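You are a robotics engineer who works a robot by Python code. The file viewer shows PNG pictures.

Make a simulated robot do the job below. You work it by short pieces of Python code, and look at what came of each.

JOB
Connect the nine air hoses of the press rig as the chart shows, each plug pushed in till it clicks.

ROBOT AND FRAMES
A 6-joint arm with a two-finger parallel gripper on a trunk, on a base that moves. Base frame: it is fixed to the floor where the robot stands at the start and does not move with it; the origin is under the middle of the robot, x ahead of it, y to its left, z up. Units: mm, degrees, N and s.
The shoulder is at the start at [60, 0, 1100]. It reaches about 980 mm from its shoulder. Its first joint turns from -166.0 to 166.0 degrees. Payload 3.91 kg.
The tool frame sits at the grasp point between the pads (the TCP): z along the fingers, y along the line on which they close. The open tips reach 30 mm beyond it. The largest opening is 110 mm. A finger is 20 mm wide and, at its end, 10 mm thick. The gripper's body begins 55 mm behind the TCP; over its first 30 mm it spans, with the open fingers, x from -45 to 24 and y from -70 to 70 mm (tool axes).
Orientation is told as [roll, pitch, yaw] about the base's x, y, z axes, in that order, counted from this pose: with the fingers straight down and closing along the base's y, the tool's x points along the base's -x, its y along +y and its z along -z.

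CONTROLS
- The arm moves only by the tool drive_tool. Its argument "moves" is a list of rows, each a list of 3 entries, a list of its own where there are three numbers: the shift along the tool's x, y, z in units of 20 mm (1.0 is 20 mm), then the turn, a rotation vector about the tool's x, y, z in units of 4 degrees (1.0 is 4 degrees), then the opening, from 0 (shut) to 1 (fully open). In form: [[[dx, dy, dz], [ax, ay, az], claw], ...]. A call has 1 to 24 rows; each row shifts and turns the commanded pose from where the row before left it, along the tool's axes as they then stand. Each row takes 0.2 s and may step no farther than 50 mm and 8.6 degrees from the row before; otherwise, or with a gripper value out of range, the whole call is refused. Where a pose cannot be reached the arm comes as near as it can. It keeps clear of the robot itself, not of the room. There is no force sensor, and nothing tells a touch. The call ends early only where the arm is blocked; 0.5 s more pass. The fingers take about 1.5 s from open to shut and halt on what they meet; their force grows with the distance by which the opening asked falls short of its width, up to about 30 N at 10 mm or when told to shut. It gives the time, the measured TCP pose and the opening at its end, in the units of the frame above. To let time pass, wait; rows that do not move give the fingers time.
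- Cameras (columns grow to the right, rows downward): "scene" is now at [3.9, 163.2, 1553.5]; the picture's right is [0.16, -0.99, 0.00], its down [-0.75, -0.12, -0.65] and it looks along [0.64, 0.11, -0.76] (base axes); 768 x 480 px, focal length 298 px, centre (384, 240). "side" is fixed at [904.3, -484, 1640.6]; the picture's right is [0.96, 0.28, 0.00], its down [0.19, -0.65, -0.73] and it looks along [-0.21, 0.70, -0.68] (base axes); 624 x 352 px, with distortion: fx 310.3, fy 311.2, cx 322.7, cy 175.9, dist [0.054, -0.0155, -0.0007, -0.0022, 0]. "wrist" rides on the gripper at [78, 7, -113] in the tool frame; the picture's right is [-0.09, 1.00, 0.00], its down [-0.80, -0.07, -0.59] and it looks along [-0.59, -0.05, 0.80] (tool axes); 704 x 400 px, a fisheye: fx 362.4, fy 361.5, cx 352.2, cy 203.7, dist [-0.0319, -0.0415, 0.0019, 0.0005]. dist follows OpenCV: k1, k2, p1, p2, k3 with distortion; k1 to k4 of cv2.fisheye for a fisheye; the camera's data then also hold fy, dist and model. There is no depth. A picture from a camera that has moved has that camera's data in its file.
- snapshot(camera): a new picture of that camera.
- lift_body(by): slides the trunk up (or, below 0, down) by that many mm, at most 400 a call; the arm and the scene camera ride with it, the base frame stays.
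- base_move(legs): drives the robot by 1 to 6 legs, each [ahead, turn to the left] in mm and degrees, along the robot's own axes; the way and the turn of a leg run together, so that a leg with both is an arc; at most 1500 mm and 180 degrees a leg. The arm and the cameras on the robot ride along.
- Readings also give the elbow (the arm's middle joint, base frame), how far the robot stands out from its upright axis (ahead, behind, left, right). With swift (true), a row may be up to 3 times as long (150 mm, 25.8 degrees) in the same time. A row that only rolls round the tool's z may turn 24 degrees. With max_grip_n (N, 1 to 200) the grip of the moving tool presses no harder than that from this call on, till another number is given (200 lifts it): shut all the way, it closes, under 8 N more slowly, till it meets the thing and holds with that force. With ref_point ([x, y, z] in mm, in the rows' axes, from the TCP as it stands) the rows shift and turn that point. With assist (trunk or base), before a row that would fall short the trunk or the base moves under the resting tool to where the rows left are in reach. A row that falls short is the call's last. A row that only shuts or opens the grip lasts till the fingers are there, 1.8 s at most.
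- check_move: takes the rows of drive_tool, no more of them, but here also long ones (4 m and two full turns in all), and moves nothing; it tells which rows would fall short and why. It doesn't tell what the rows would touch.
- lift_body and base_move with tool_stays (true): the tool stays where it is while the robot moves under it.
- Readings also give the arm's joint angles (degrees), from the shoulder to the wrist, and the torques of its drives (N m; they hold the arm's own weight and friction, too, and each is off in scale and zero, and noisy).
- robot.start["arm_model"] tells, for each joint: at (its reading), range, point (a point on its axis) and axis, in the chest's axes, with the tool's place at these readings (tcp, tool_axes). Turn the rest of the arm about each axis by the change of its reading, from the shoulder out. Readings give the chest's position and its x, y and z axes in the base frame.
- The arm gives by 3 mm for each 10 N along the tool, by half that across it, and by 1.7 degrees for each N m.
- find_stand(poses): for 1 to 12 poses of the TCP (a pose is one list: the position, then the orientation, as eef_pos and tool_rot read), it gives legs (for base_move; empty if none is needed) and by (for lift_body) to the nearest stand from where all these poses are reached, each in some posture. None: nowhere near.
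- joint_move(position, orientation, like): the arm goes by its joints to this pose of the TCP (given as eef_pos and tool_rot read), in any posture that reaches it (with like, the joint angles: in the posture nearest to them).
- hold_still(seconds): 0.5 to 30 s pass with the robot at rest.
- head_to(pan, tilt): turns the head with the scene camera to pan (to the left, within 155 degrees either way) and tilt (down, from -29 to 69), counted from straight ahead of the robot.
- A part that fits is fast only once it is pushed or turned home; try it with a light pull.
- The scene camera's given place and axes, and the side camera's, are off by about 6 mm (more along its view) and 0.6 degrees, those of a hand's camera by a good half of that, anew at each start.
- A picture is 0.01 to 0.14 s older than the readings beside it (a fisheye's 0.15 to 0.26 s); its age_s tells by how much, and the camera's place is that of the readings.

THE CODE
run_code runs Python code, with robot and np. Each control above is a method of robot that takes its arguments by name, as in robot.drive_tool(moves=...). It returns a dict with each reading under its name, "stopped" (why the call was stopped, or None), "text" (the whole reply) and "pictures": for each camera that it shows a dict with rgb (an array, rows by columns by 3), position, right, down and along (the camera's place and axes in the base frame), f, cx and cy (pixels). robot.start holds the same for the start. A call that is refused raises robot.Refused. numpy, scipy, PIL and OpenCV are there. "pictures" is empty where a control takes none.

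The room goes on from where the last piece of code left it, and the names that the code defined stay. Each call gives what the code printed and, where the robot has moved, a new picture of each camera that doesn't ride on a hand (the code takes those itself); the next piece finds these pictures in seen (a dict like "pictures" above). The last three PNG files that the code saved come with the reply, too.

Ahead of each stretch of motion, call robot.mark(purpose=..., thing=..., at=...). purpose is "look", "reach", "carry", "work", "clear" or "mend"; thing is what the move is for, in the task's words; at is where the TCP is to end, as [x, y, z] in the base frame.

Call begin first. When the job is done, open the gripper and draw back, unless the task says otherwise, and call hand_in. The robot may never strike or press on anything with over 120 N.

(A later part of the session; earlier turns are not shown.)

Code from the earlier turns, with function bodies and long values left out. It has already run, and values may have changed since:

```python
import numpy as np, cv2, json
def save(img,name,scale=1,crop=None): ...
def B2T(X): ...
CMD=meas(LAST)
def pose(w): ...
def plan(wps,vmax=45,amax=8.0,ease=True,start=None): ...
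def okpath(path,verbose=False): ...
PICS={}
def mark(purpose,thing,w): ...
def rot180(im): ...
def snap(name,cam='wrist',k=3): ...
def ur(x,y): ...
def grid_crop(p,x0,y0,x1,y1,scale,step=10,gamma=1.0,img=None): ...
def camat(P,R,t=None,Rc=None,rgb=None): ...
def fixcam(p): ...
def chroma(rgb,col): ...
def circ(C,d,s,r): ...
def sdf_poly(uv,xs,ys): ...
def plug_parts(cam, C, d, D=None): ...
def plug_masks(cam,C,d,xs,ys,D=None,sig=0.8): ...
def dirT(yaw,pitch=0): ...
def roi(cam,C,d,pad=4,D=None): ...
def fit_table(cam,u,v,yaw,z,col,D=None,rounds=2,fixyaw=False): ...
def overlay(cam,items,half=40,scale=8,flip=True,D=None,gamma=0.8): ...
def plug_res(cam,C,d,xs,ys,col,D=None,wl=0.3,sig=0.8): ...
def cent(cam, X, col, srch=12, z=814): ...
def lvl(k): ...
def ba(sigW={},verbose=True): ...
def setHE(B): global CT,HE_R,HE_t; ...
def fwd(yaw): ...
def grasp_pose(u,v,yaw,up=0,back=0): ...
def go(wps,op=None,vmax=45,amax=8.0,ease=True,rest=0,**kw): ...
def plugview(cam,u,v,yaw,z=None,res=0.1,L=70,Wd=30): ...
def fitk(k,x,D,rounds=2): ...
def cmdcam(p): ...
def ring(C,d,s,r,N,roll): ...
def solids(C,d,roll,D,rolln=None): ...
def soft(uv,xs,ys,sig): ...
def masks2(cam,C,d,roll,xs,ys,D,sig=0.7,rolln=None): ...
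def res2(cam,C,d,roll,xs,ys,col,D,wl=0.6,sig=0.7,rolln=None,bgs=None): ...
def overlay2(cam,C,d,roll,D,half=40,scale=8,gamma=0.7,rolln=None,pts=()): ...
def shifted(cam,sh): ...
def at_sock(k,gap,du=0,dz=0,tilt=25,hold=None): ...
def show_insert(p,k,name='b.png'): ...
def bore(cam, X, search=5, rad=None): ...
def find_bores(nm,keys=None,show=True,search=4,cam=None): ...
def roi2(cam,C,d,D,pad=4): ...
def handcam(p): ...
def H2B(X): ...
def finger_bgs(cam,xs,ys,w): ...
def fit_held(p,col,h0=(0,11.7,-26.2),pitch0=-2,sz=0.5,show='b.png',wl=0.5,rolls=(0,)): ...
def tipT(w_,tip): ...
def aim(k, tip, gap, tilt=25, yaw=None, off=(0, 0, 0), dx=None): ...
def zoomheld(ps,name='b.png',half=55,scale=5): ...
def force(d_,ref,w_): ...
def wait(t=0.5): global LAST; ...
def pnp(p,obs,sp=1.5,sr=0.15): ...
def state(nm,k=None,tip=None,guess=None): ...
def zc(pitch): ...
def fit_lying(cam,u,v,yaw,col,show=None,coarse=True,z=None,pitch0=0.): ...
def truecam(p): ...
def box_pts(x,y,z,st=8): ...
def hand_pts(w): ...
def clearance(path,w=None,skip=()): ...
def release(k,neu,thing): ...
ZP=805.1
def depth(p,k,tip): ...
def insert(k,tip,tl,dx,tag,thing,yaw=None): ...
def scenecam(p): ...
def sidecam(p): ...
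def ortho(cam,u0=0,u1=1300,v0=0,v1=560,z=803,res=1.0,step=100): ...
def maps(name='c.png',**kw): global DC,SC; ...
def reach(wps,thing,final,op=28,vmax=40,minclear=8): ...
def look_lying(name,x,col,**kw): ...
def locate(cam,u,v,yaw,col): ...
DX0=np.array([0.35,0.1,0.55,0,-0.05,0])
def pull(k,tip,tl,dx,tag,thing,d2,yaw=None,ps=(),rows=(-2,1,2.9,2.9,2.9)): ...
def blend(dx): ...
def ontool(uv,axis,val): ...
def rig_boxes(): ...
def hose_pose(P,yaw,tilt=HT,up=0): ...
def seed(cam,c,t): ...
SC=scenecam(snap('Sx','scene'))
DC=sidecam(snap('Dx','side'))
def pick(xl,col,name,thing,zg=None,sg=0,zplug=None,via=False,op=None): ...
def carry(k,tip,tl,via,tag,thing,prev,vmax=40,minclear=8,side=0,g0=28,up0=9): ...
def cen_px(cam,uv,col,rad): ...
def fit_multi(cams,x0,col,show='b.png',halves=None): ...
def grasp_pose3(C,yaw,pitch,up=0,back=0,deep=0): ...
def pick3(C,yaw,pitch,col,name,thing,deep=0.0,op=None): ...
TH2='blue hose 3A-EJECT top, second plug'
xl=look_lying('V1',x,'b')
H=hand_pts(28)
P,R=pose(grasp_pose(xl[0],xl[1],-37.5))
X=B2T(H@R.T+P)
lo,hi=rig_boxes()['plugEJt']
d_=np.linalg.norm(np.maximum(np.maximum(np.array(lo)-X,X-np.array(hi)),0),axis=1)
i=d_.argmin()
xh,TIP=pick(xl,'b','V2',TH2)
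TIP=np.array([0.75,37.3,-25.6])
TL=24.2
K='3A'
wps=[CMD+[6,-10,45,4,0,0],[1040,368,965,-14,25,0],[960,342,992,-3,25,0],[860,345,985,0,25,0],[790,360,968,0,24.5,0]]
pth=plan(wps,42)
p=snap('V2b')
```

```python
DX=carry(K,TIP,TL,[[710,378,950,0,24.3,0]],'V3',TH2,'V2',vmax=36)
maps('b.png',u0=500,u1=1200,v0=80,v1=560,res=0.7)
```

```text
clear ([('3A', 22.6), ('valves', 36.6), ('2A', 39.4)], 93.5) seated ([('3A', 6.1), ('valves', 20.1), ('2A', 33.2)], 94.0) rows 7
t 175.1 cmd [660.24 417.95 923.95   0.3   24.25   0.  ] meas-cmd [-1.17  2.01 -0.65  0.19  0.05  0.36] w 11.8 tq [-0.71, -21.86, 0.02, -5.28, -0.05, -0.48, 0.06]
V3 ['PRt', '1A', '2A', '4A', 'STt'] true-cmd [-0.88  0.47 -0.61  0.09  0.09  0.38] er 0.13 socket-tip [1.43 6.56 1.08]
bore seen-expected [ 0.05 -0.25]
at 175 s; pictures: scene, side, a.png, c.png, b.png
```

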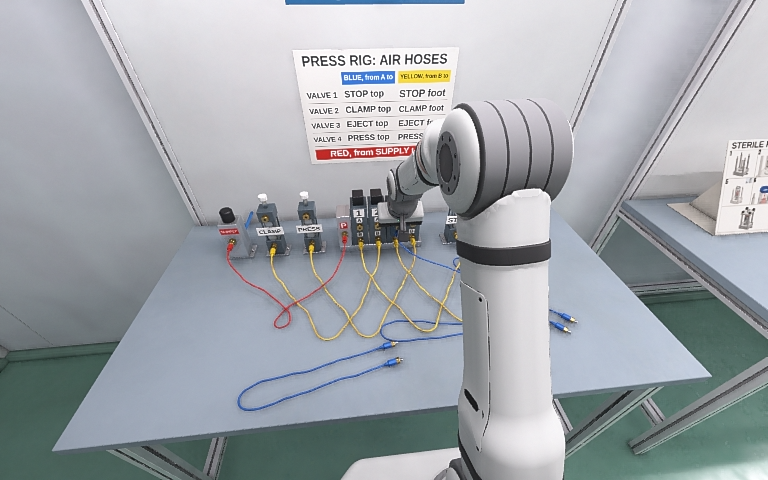

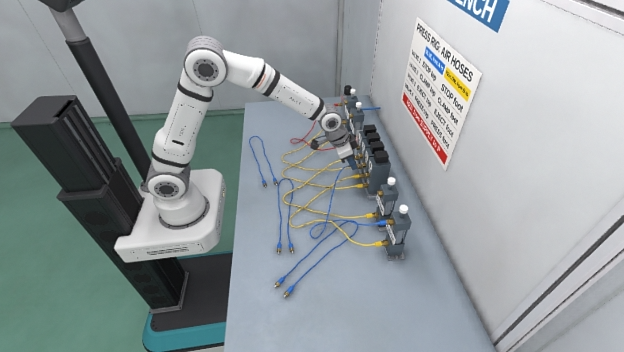

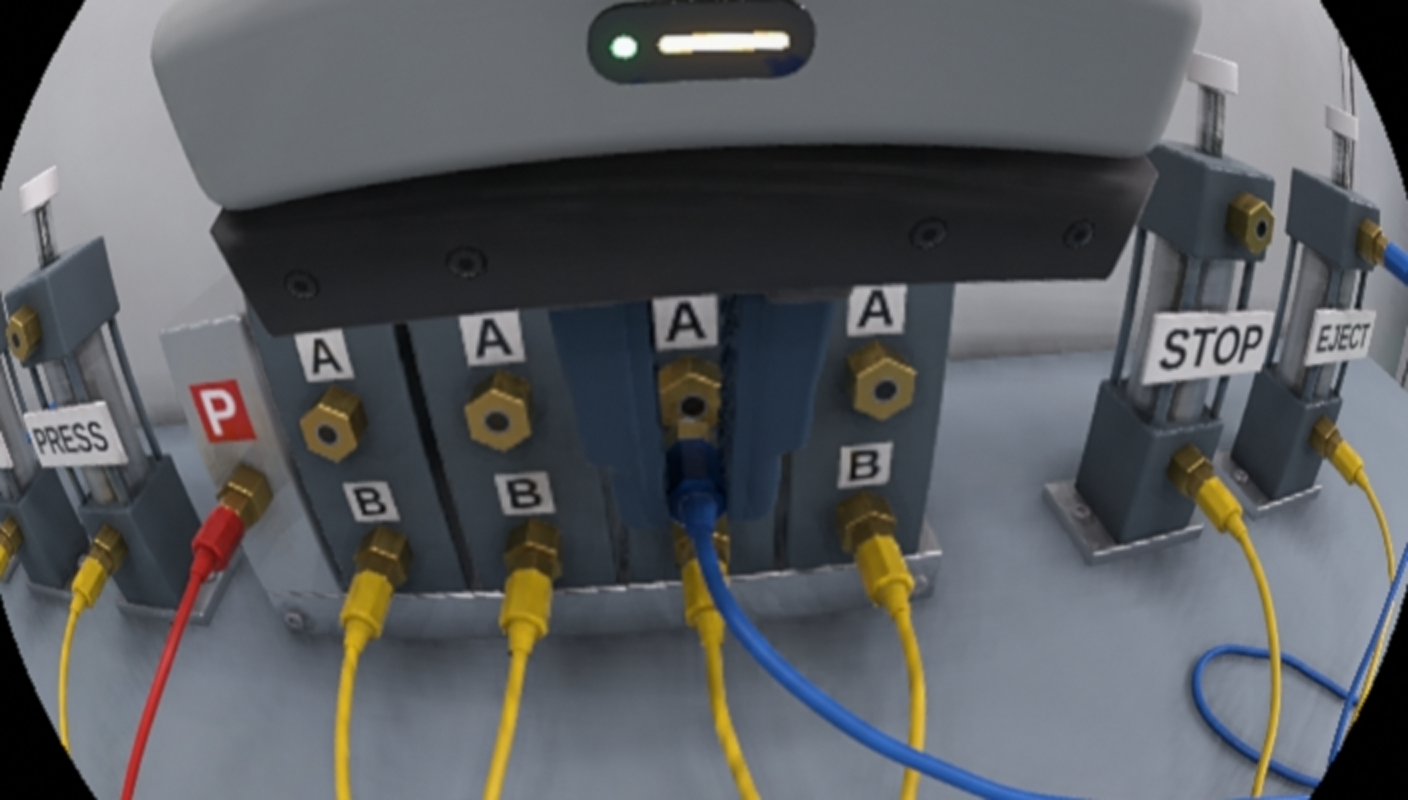

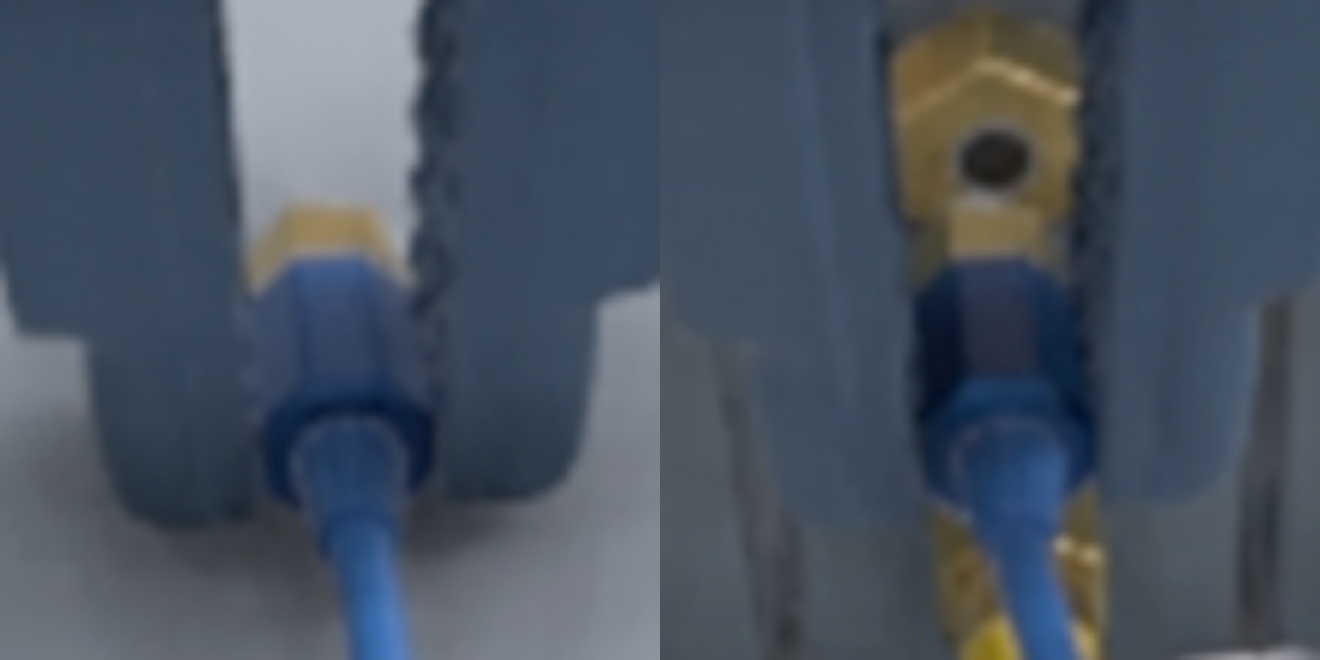

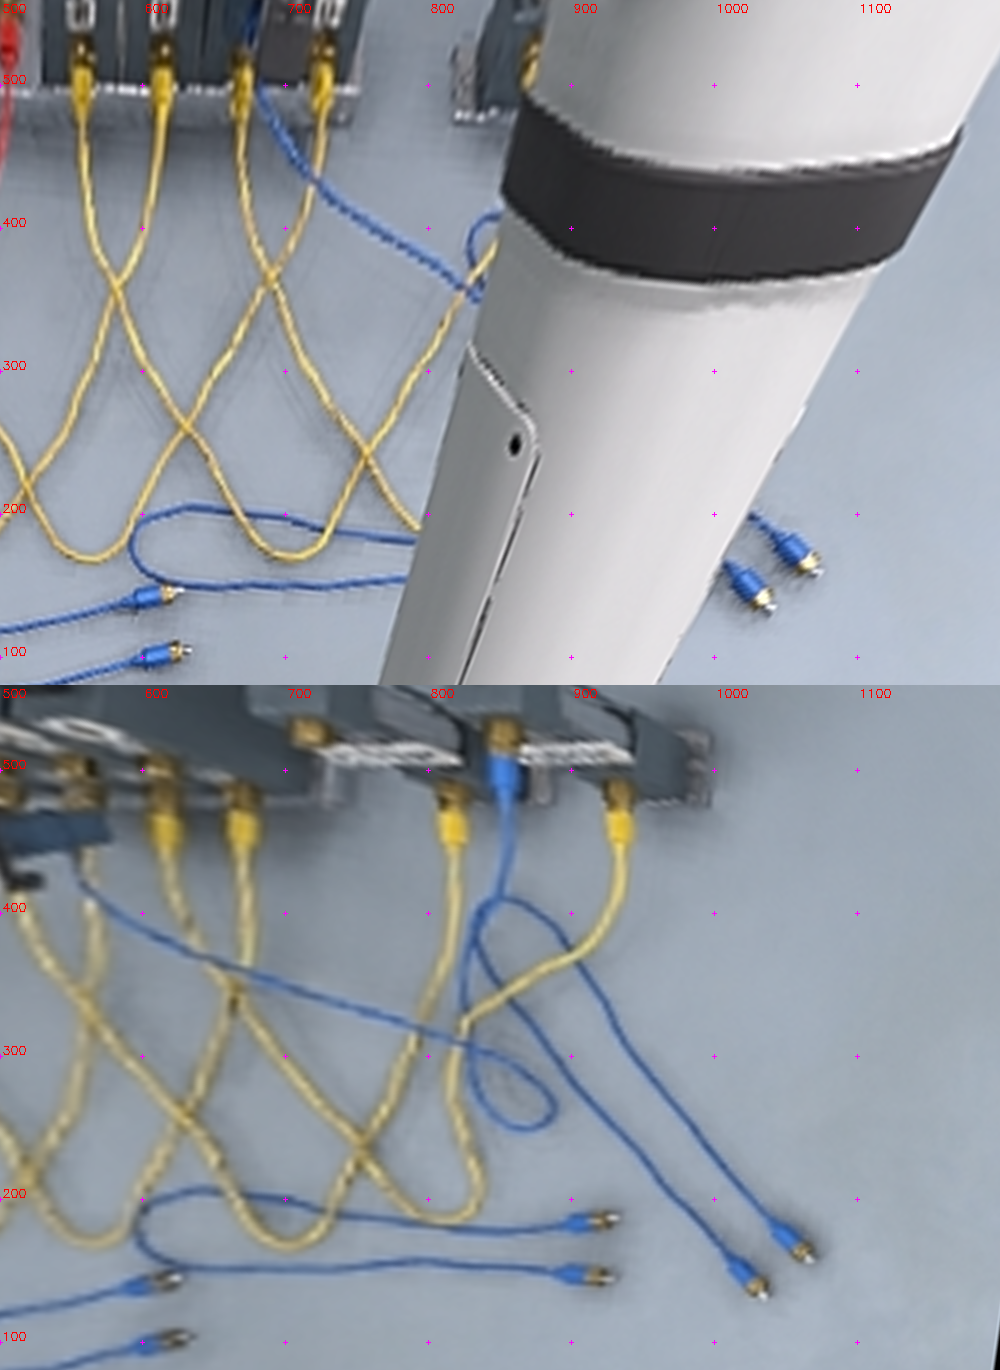

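```python
NEU=insert(K,TIP,TL,blend(DX),'V4',TH2);print(NEU)
```

```text
V4a ['1A', '2A', '4A', 'STt'] true-cmd [ 0.64 -4.81  0.39  0.05 -0.16 -0.05] er 0.10 socket-tip [-0.56 -2.95 -0.01]
t 177.3 cmd [660.38 442.26 924.2    0.28  24.22  -0.08] meas-cmd [ 1.29 -7.03  1.    0.17 -0.82 -0.1 ] w 11.8 tq [-0.54, -22.42, 0.01, -10.98, -0.08, -3.34, -0.08]
V4b ['1A', '2A', '4A', 'STt'] true-cmd [ 0.74 -7.86  0.7   0.14 -0.78 -0.08] er 0.07 socket-tip [-0.57 -9.01  0.08]
t 178.4 cmd [660.74 431.06 923.87   0.3   24.25   0.  ] meas-cmd [1.18 3.74 0.83 0.33 0.05 0.  ] w 11.8 tq [0.16, -22.88, -0.07, -4.82, -0.07, 0.14, 0.08]
V4c ['1A', '2A', '4A', 'STt'] true-cmd [ 0.61  2.92  0.48  0.29  0.12 -0.  ] er 0.11 socket-tip [-0.61 -9.01  0.04]
depth home 9.01, under pull 9.01
[660.72 433.96 923.87   0.3   24.25   0.  ]
at 178 s; pictures: scene, side, b.png
```

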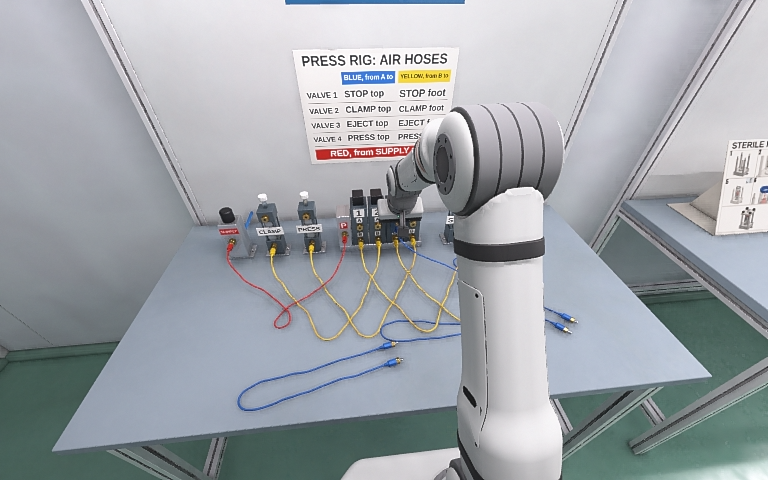

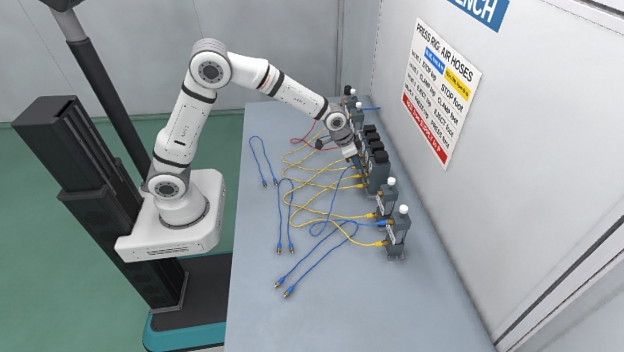

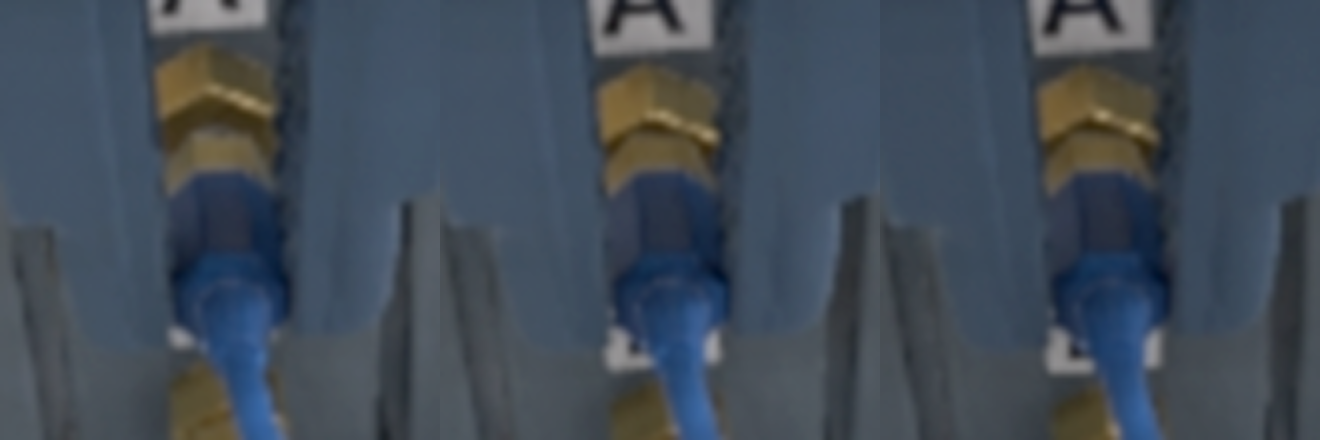

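```python
maps(u0=800,u1=1200,v0=80,v1=440,res=0.5)
x=locate(SC,1054,177,-143,'b');x2=locate(DC,1054,177,-143,'b')
xx=fit_table(SC,*x,ZP,'b');print(xx[0]);xx=fit_table(DC,*x2,ZP,'b');print(xx[0])
wps=[NEU+[0,-18,30,0,0,0],[760,365,995,-30,25,0],[900,290,985,-78,25,0],[1005,218,925,-120,25,0],grasp_pose(*x,up=28,back=8)]
pth=plan(wps,45,start=NEU);print(clearance(pth[1:],28),okpath(pth,True))
```

```text
located [1050.01  175.55 -143.  ]
located [1050.15  176.21 -143.  ]
[1052.95  174.75 -131.7 ]
[1052.47  172.88 -133.8 ]
rows 21 qmin [ -4.53  12.11 102.24 -31.13  30.35   6.97] qmax [ 33.21  30.4  110.03  -3.5   56.42 128.48] dq [2.64 5.2  2.74 4.38 2.53 9.2 ] err 0.0
([('valves', 53.2), ('3A', 56.3), ('4A', 58.8)], 28.6) True
at 178 s; pictures: c.png
```

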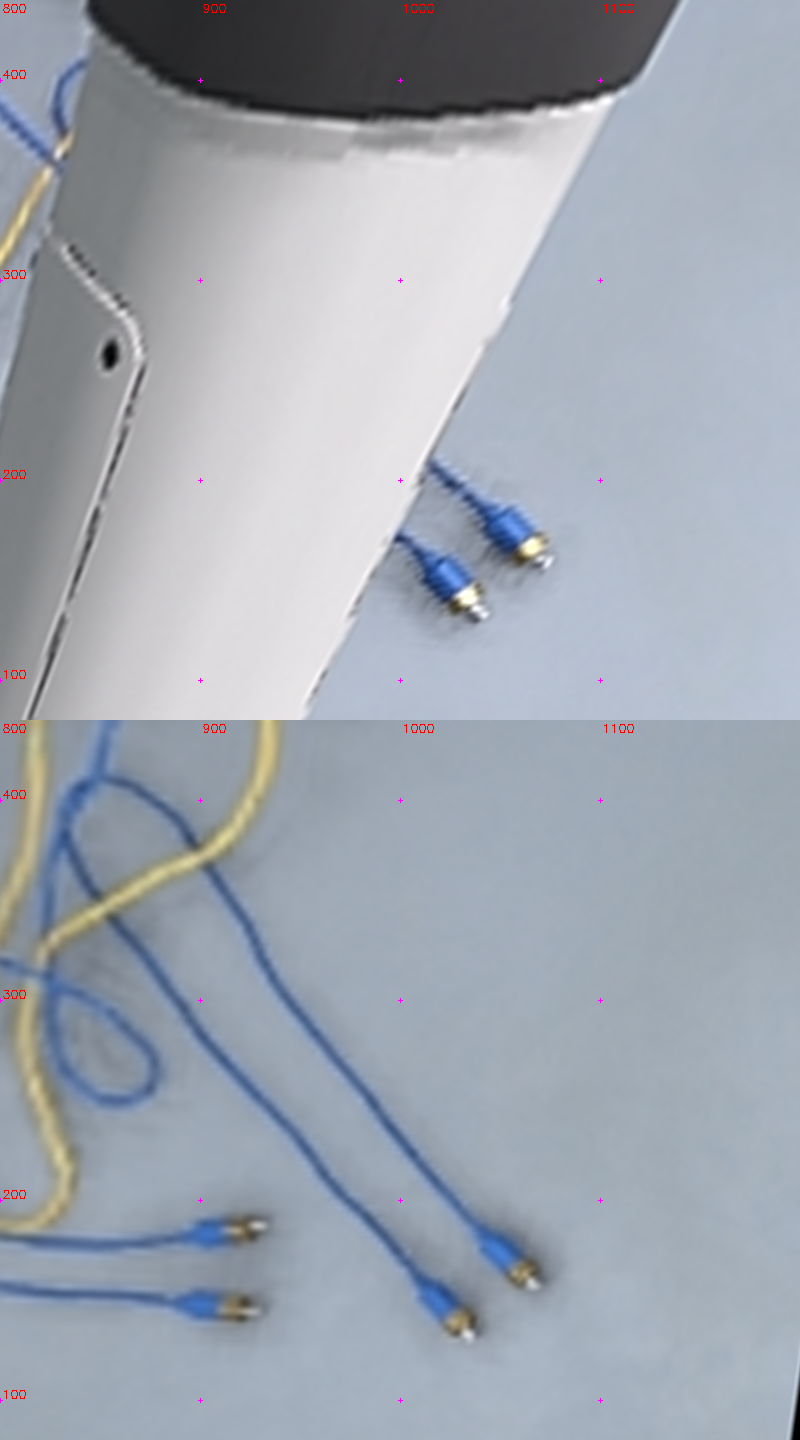

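```python
x=np.array([1052.8,174.5,-134.0]);TH='blue hose 4A-PRESS top, first plug'
wps=[NEU+[0,-18,30,0,0,0],[760,365,995,-28,25,0],[900,290,985,-74,25,0],[1003,218,925,-113,25,0],grasp_pose(*x,up=28,back=8)]
release(K,NEU,TH2)
reach(wps,TH,grasp_pose(*x),vmax=45)
xl=look_lying('W1',x,'b')
maps()
```

```text
clear ([('plug3A', 41.3), ('valves', 53.2), ('3A', 56.2)], 28.6) rows 20
t 183.7 cmd [1038.7   188.12  859.   -134.     25.      0.  ] meas-cmd [-0.1  -0.51 -3.   -0.13 -0.2   0.09] w 27.9 tq [-0.65, -21.76, 0.17, -4.47, -0.24, 0.13, -0.06]
W1 [] true-cmd [-0.1  -0.51 -3.   -0.13 -0.2   0.09] er 9.00 
lying [1052.63  173.01 -133.89   -0.5     1.87    3.13] rms 11.6
at 184 s; pictures: scene, side, b.png, a.png, c.png
```

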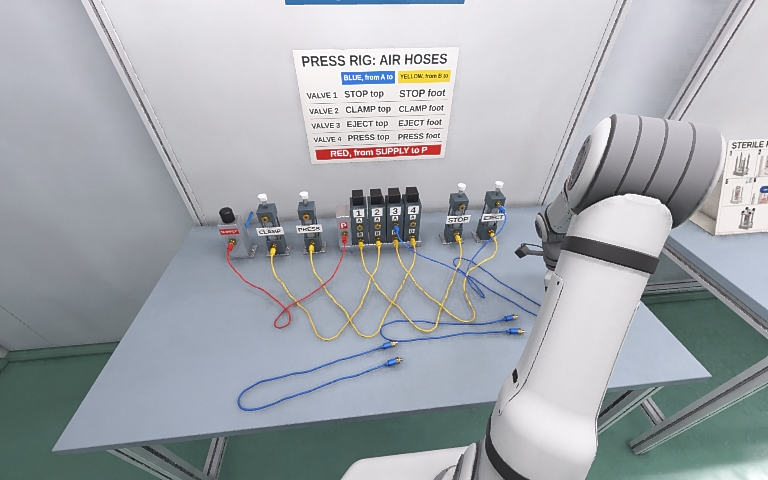

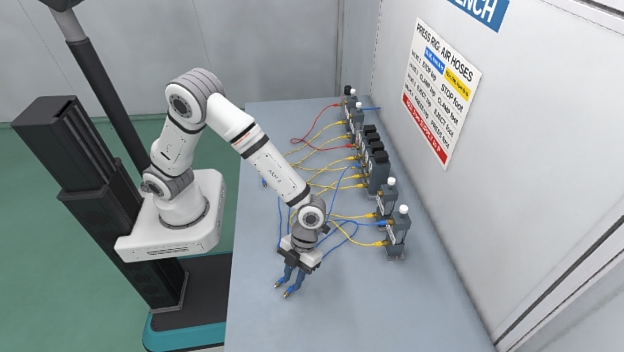

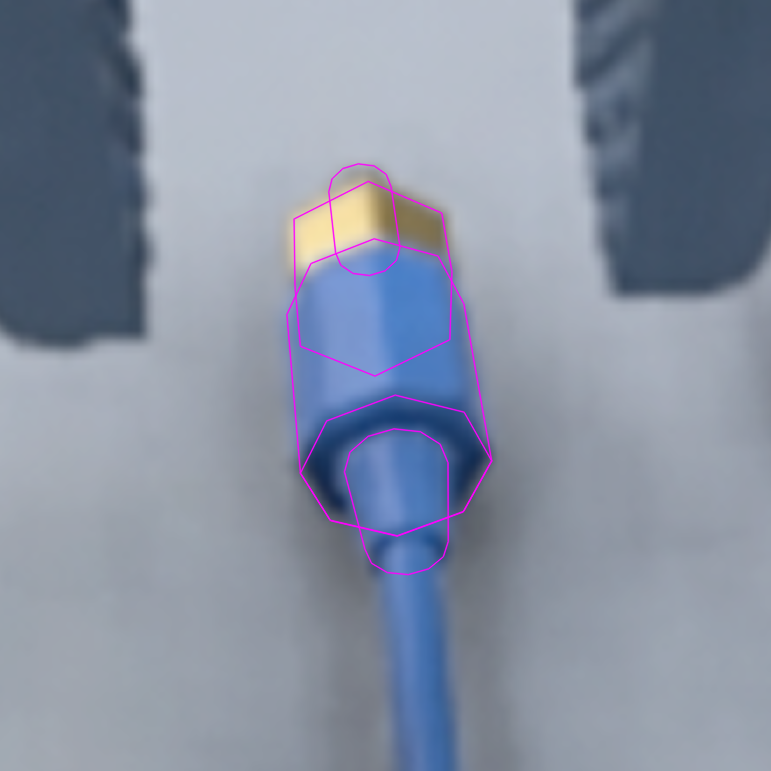

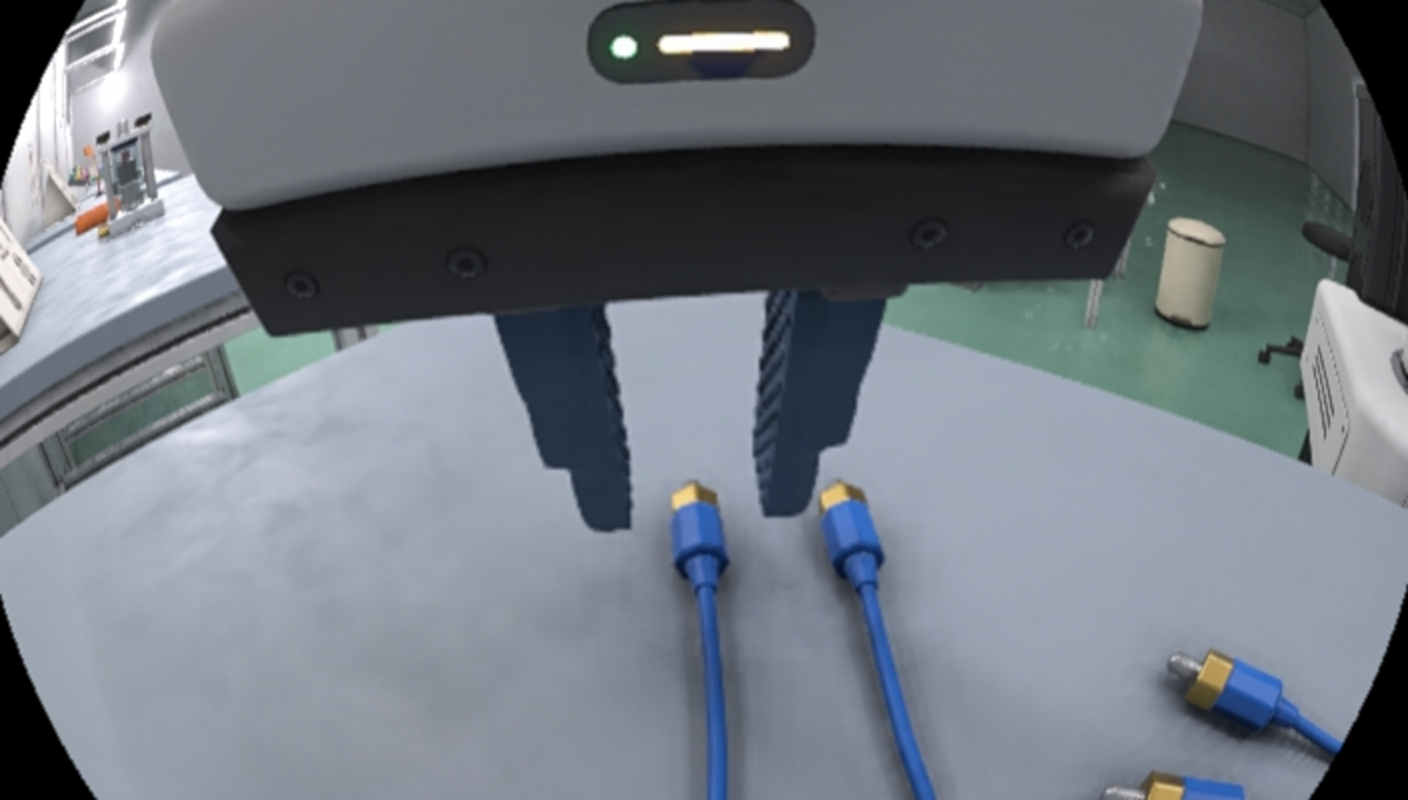

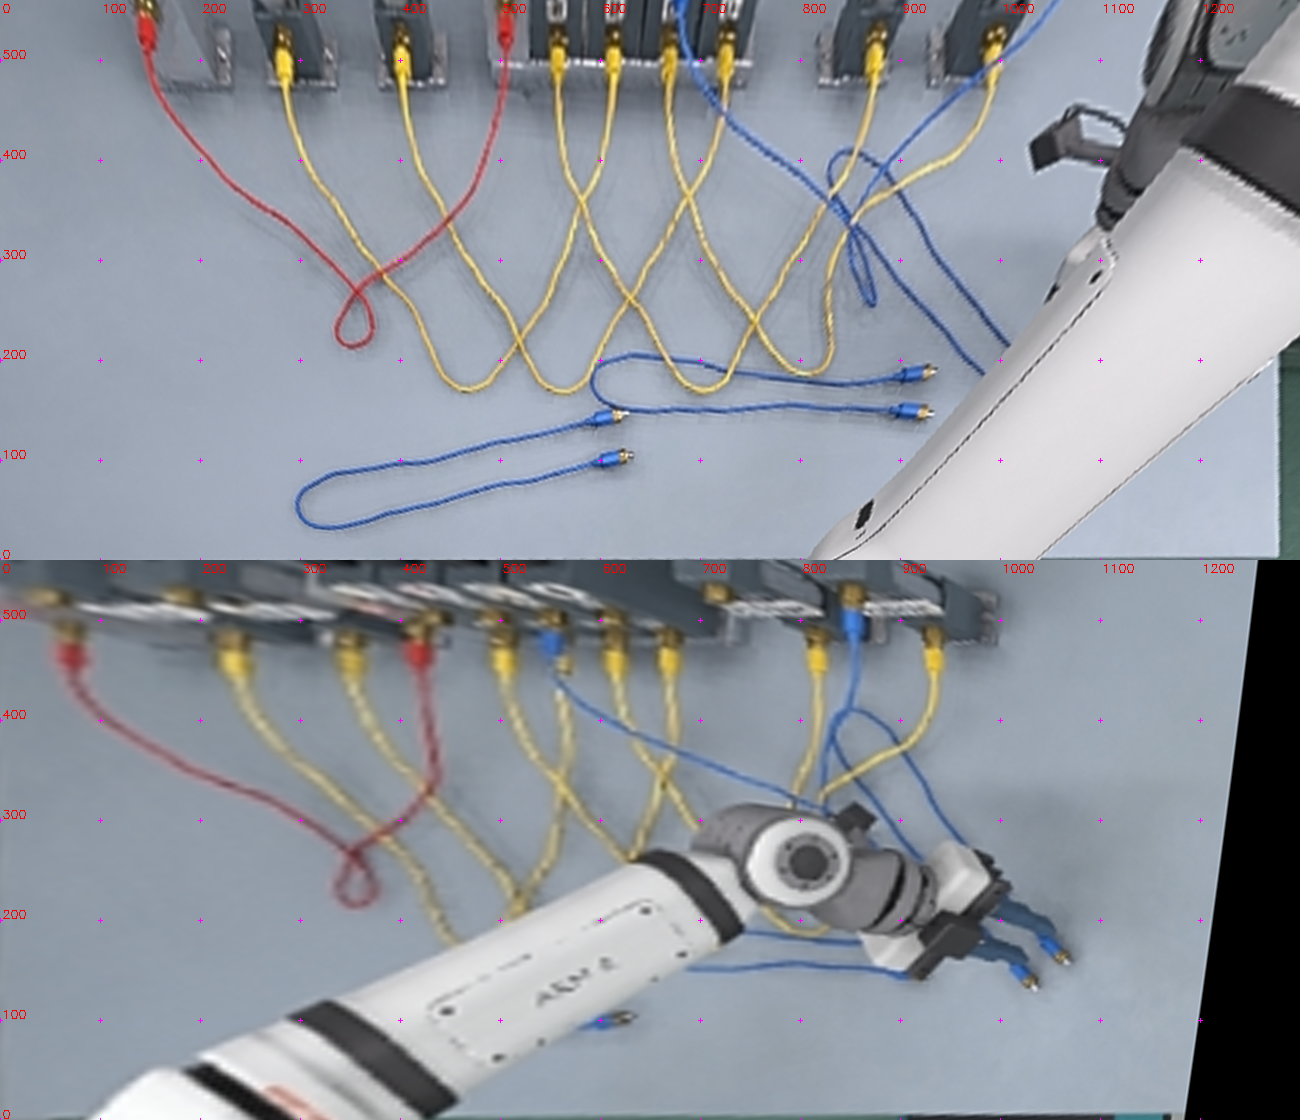

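```python
xh,TIP=pick(xl,'b','W2',TH);TL=25-xh[4];print(TIP,TL);K='PRt'
wps=[CMD+[-2,-3,50,8,0,0],[990,150,990,-98,25,0],[850,150,1060,-62,25,0],[690,215,1070,-30,25,0],[600,275,1050,-14,25,0]]
pth=plan(wps,45);print(clearance(pth),okpath(pth,True))
```

```text
clear ([('plugEJt', 111.9), ('plugEJf', 124.5), ('EJt', 144.8)], 0.6)
t 185.5 cmd [1043.92  180.95  831.   -133.89   25.      0.  ] meas-cmd [-0.23  0.41  1.1  -0.14 -0.3   0.09] w 12.5 tq [-0.27, -20.32, -0.05, -3.83, -0.25, -0.14, 0.06]
W2 [] true-cmd [-0.23  0.41  1.1  -0.14 -0.3   0.09] er 9.00 
held: C [  0.12  15.98 -26.61] yaw,pitch [-0.6   0.26] roll [4.39 5.  ] tip [  0.39  41.48 -26.5 ] rms 8.7
range shifts 0.2 -4.1 tip [  0.75  40.16 -25.77]
[  0.75  40.16 -25.77] 24.744035690775302
rows 18 qmin [-18.63 -15.86 110.55 -33.61  44.73  43.91] qmax [ 33.81  28.86 128.28 -18.93  51.9  121.52] dq [6.19 6.02 2.98 1.76 2.26 8.4 ] err 0.0
([('plugEJt', 116.9), ('plugEJf', 135.5), ('EJt', 150.4)], 20.0) True
at 186 s; pictures: scene, side, b.png
```

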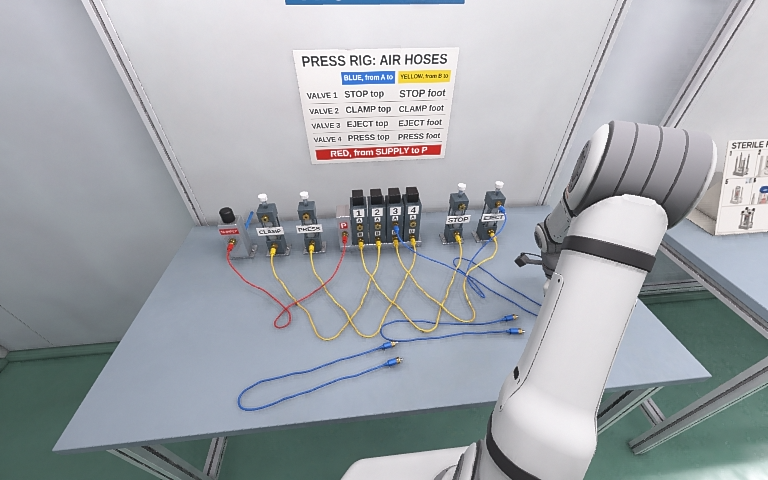

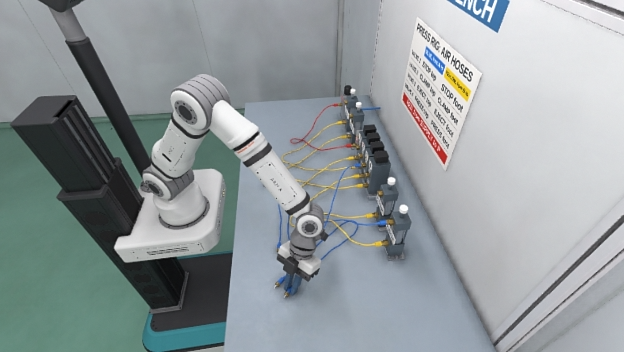

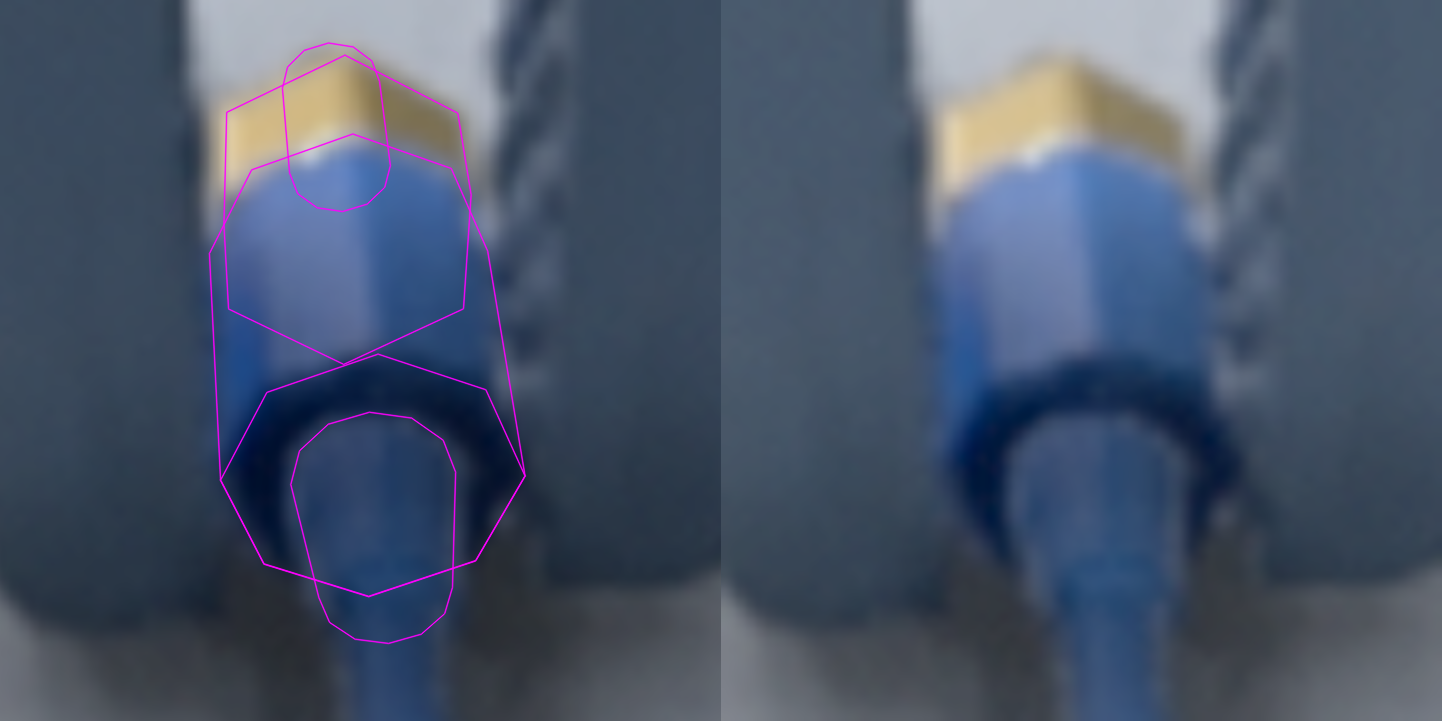

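```python
for nm,z0 in (('V2',-25.9),('U2',-26.3),('W2',-26.6)):
    fit_held(PICS[nm],'b',h0=(0.2,13,z0),pitch0=0,sz=20,rolls=(0,25),show=None)
mark('carry',TH,aim(K,TIP,0,TL))
go(wps,vmax=45)
maps()
p=snap('W2b');zoomheld([PICS['W2'],p],'a.png',scale=6)
save(cv2.resize(DC['rgb'][110:310,230:430],None,fx=5,fy=5,interpolation=cv2.INTER_CUBIC),'b.png')
```

```text
held: C [  0.35  14.25 -27.38] yaw,pitch [0.41 3.03] roll [24.29 41.13] tip [  0.17  39.71 -26.03] rms 7.0
held: C [  0.3   12.68 -27.79] yaw,pitch [0.31 0.25] roll [ 2.12 -0.25] tip [  0.17  38.18 -27.68] rms 8.6
held: C [  0.05  13.22 -24.85] yaw,pitch [-0.68 -0.48] roll [3.78 4.89] tip [  0.35  38.72 -25.06] rms 8.9
t 189.8 cmd [ 600.  275. 1050.  -14.   25.    0.] meas-cmd [ 1.86 -1.36  0.8  -0.25 -0.1   0.27] w 12.5 tq [-0.67, -11.93, -0.12, -6.0, -0.13, -0.35, 0.01]
at 190 s; pictures: scene, side, c.png, a.png, b.png
```

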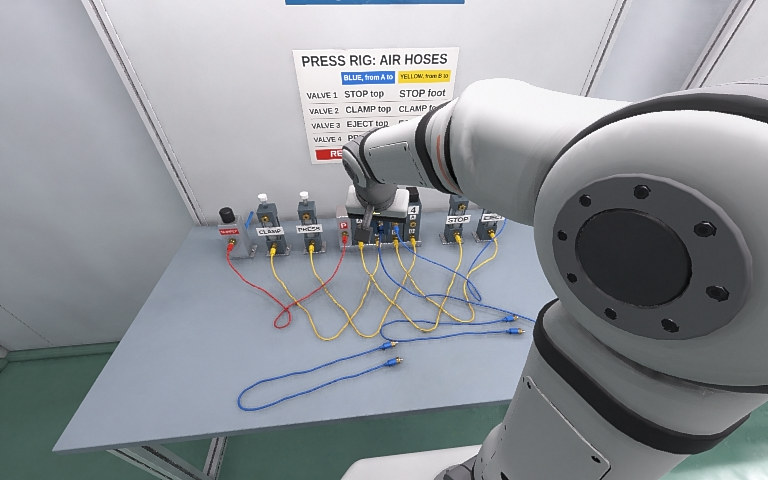

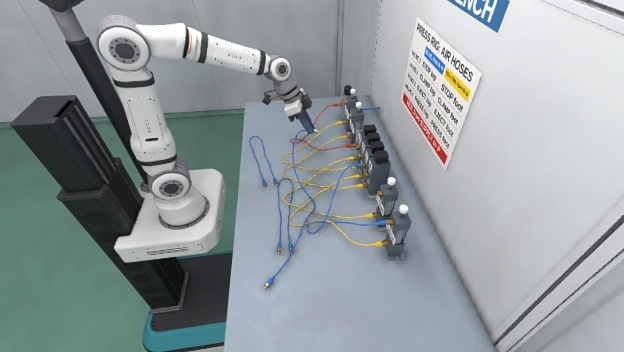

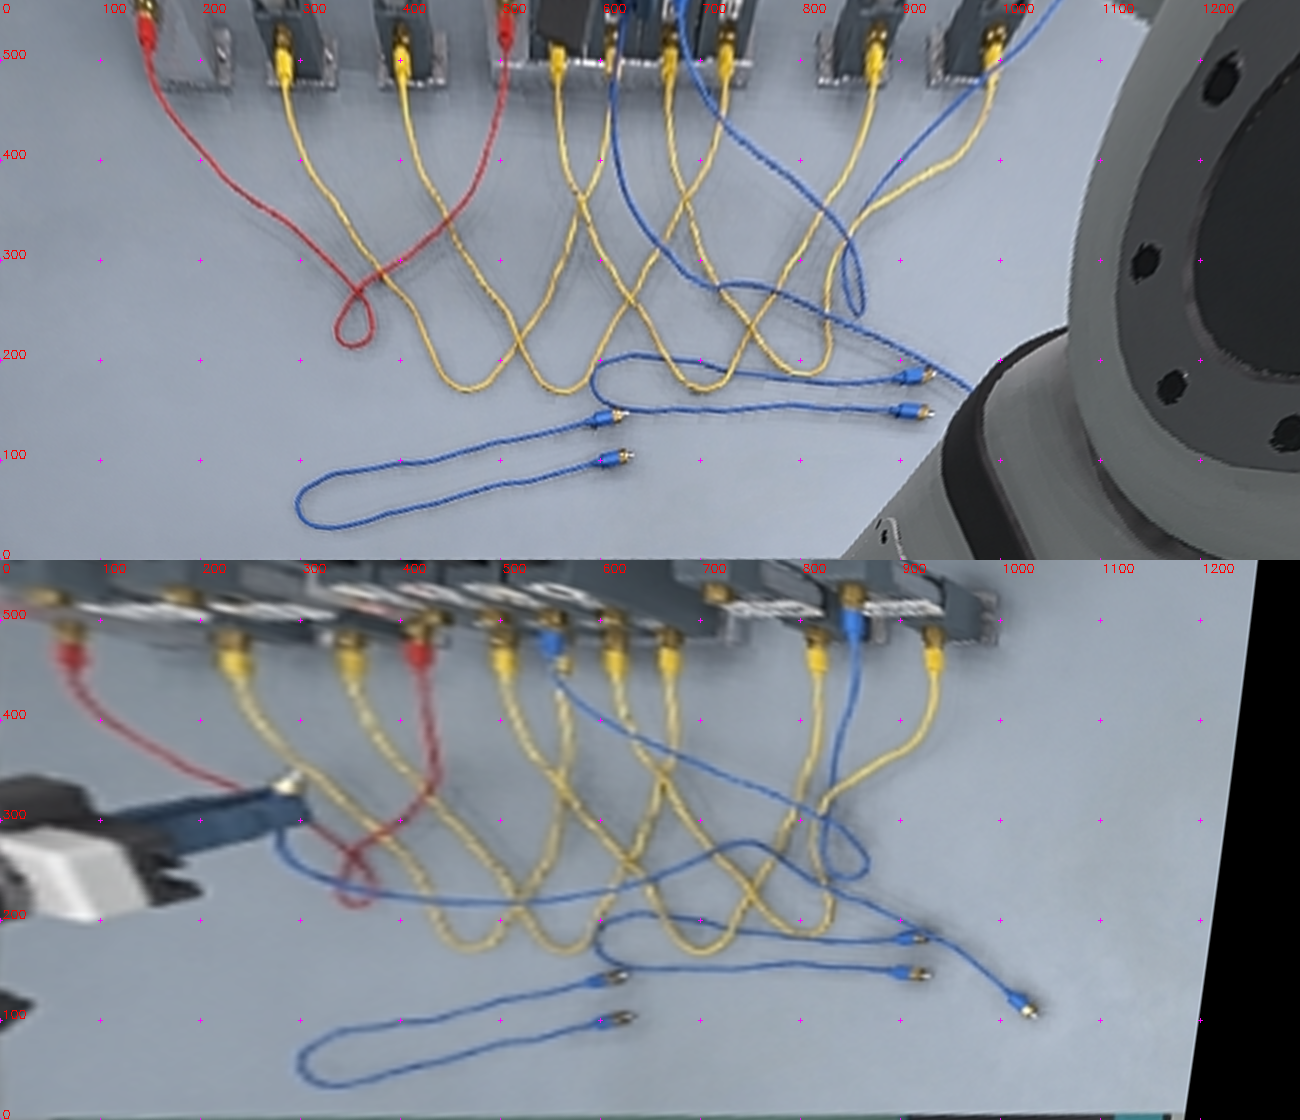

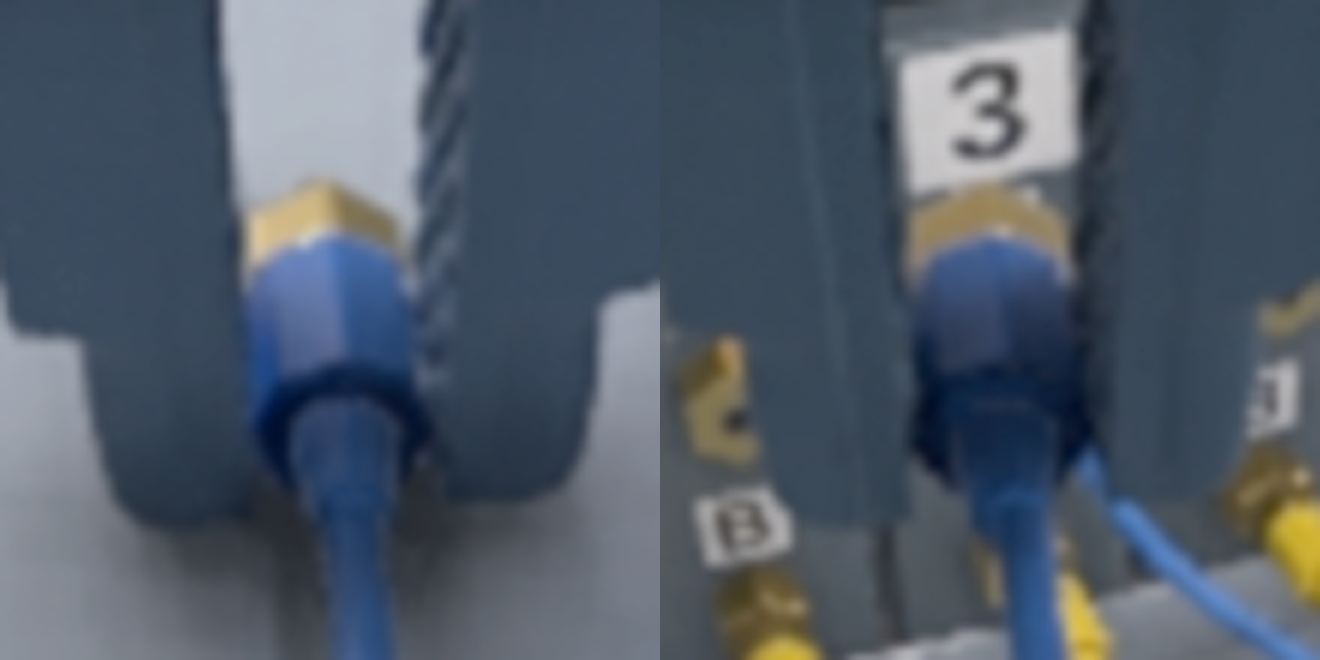

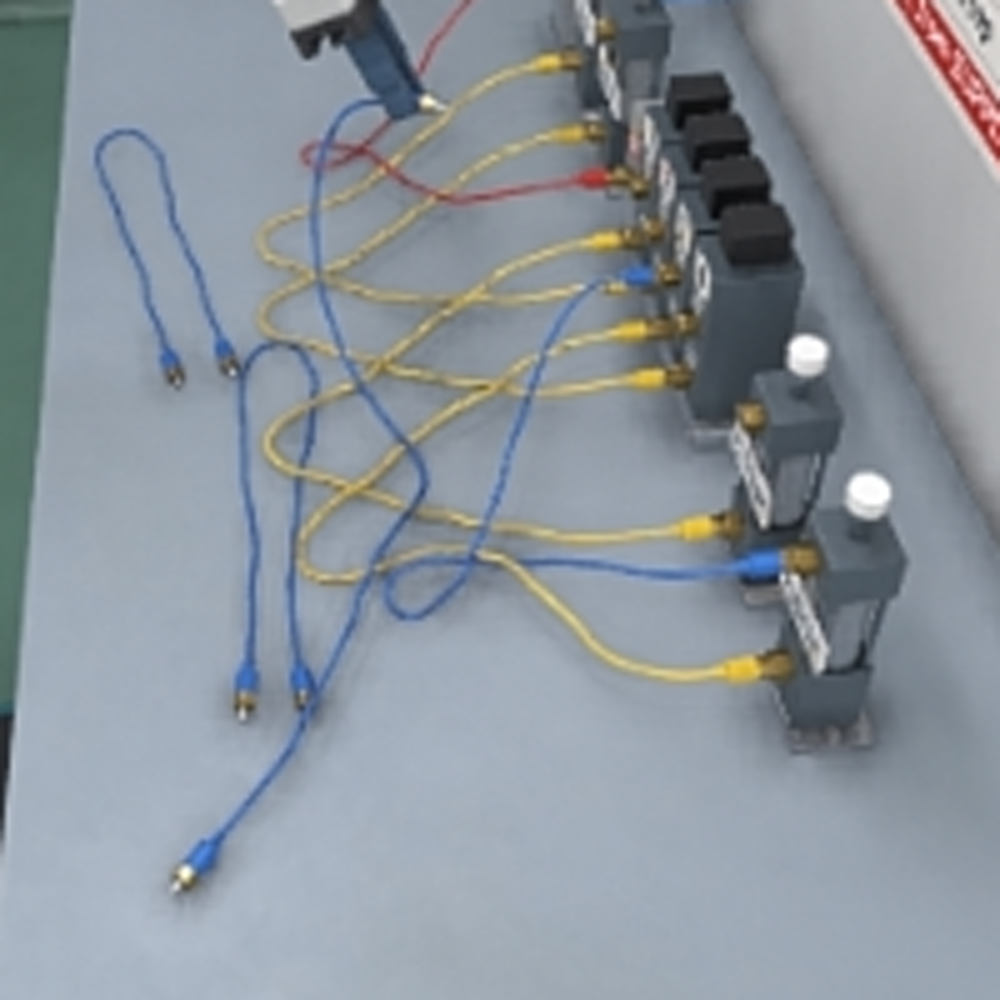

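```python
K='1A';TH='blue hose 1A-STOP top, first plug'
TIP=np.array([0.75,39.3,-25.3]);TL=25.0
DX=carry(K,TIP,TL,[[568,345,990,-4,25,0]],'W3',TH,'W2',vmax=40)
maps('b.png')
```

```text
clear ([('1A', 24.6), ('plugP', 31.4), ('valves', 39.2)], 92.7) seated ([('1A', 8.1), ('valves', 22.7), ('plugP', 30.8)], 93.2) rows 7
t 191.6 cmd [556.37 415.02 923.08   0.3   25.05   0.  ] meas-cmd [-0.12 -0.48  0.22  0.07  0.05  0.09] w 12.5 tq [-0.97, -22.36, -0.08, -5.47, -0.13, -0.46, 0.04]
W3 ['CLt', 'PRt', '2A', '4A', 'STt'] true-cmd [ 0.32 -0.91 -0.32  0.04  0.04  0.05] er 0.15 socket-tip [0.04 7.97 0.8 ]
bore seen-expected [-0.18 -0.13]
at 192 s; pictures: scene, side, a.png, c.png, b.png
```

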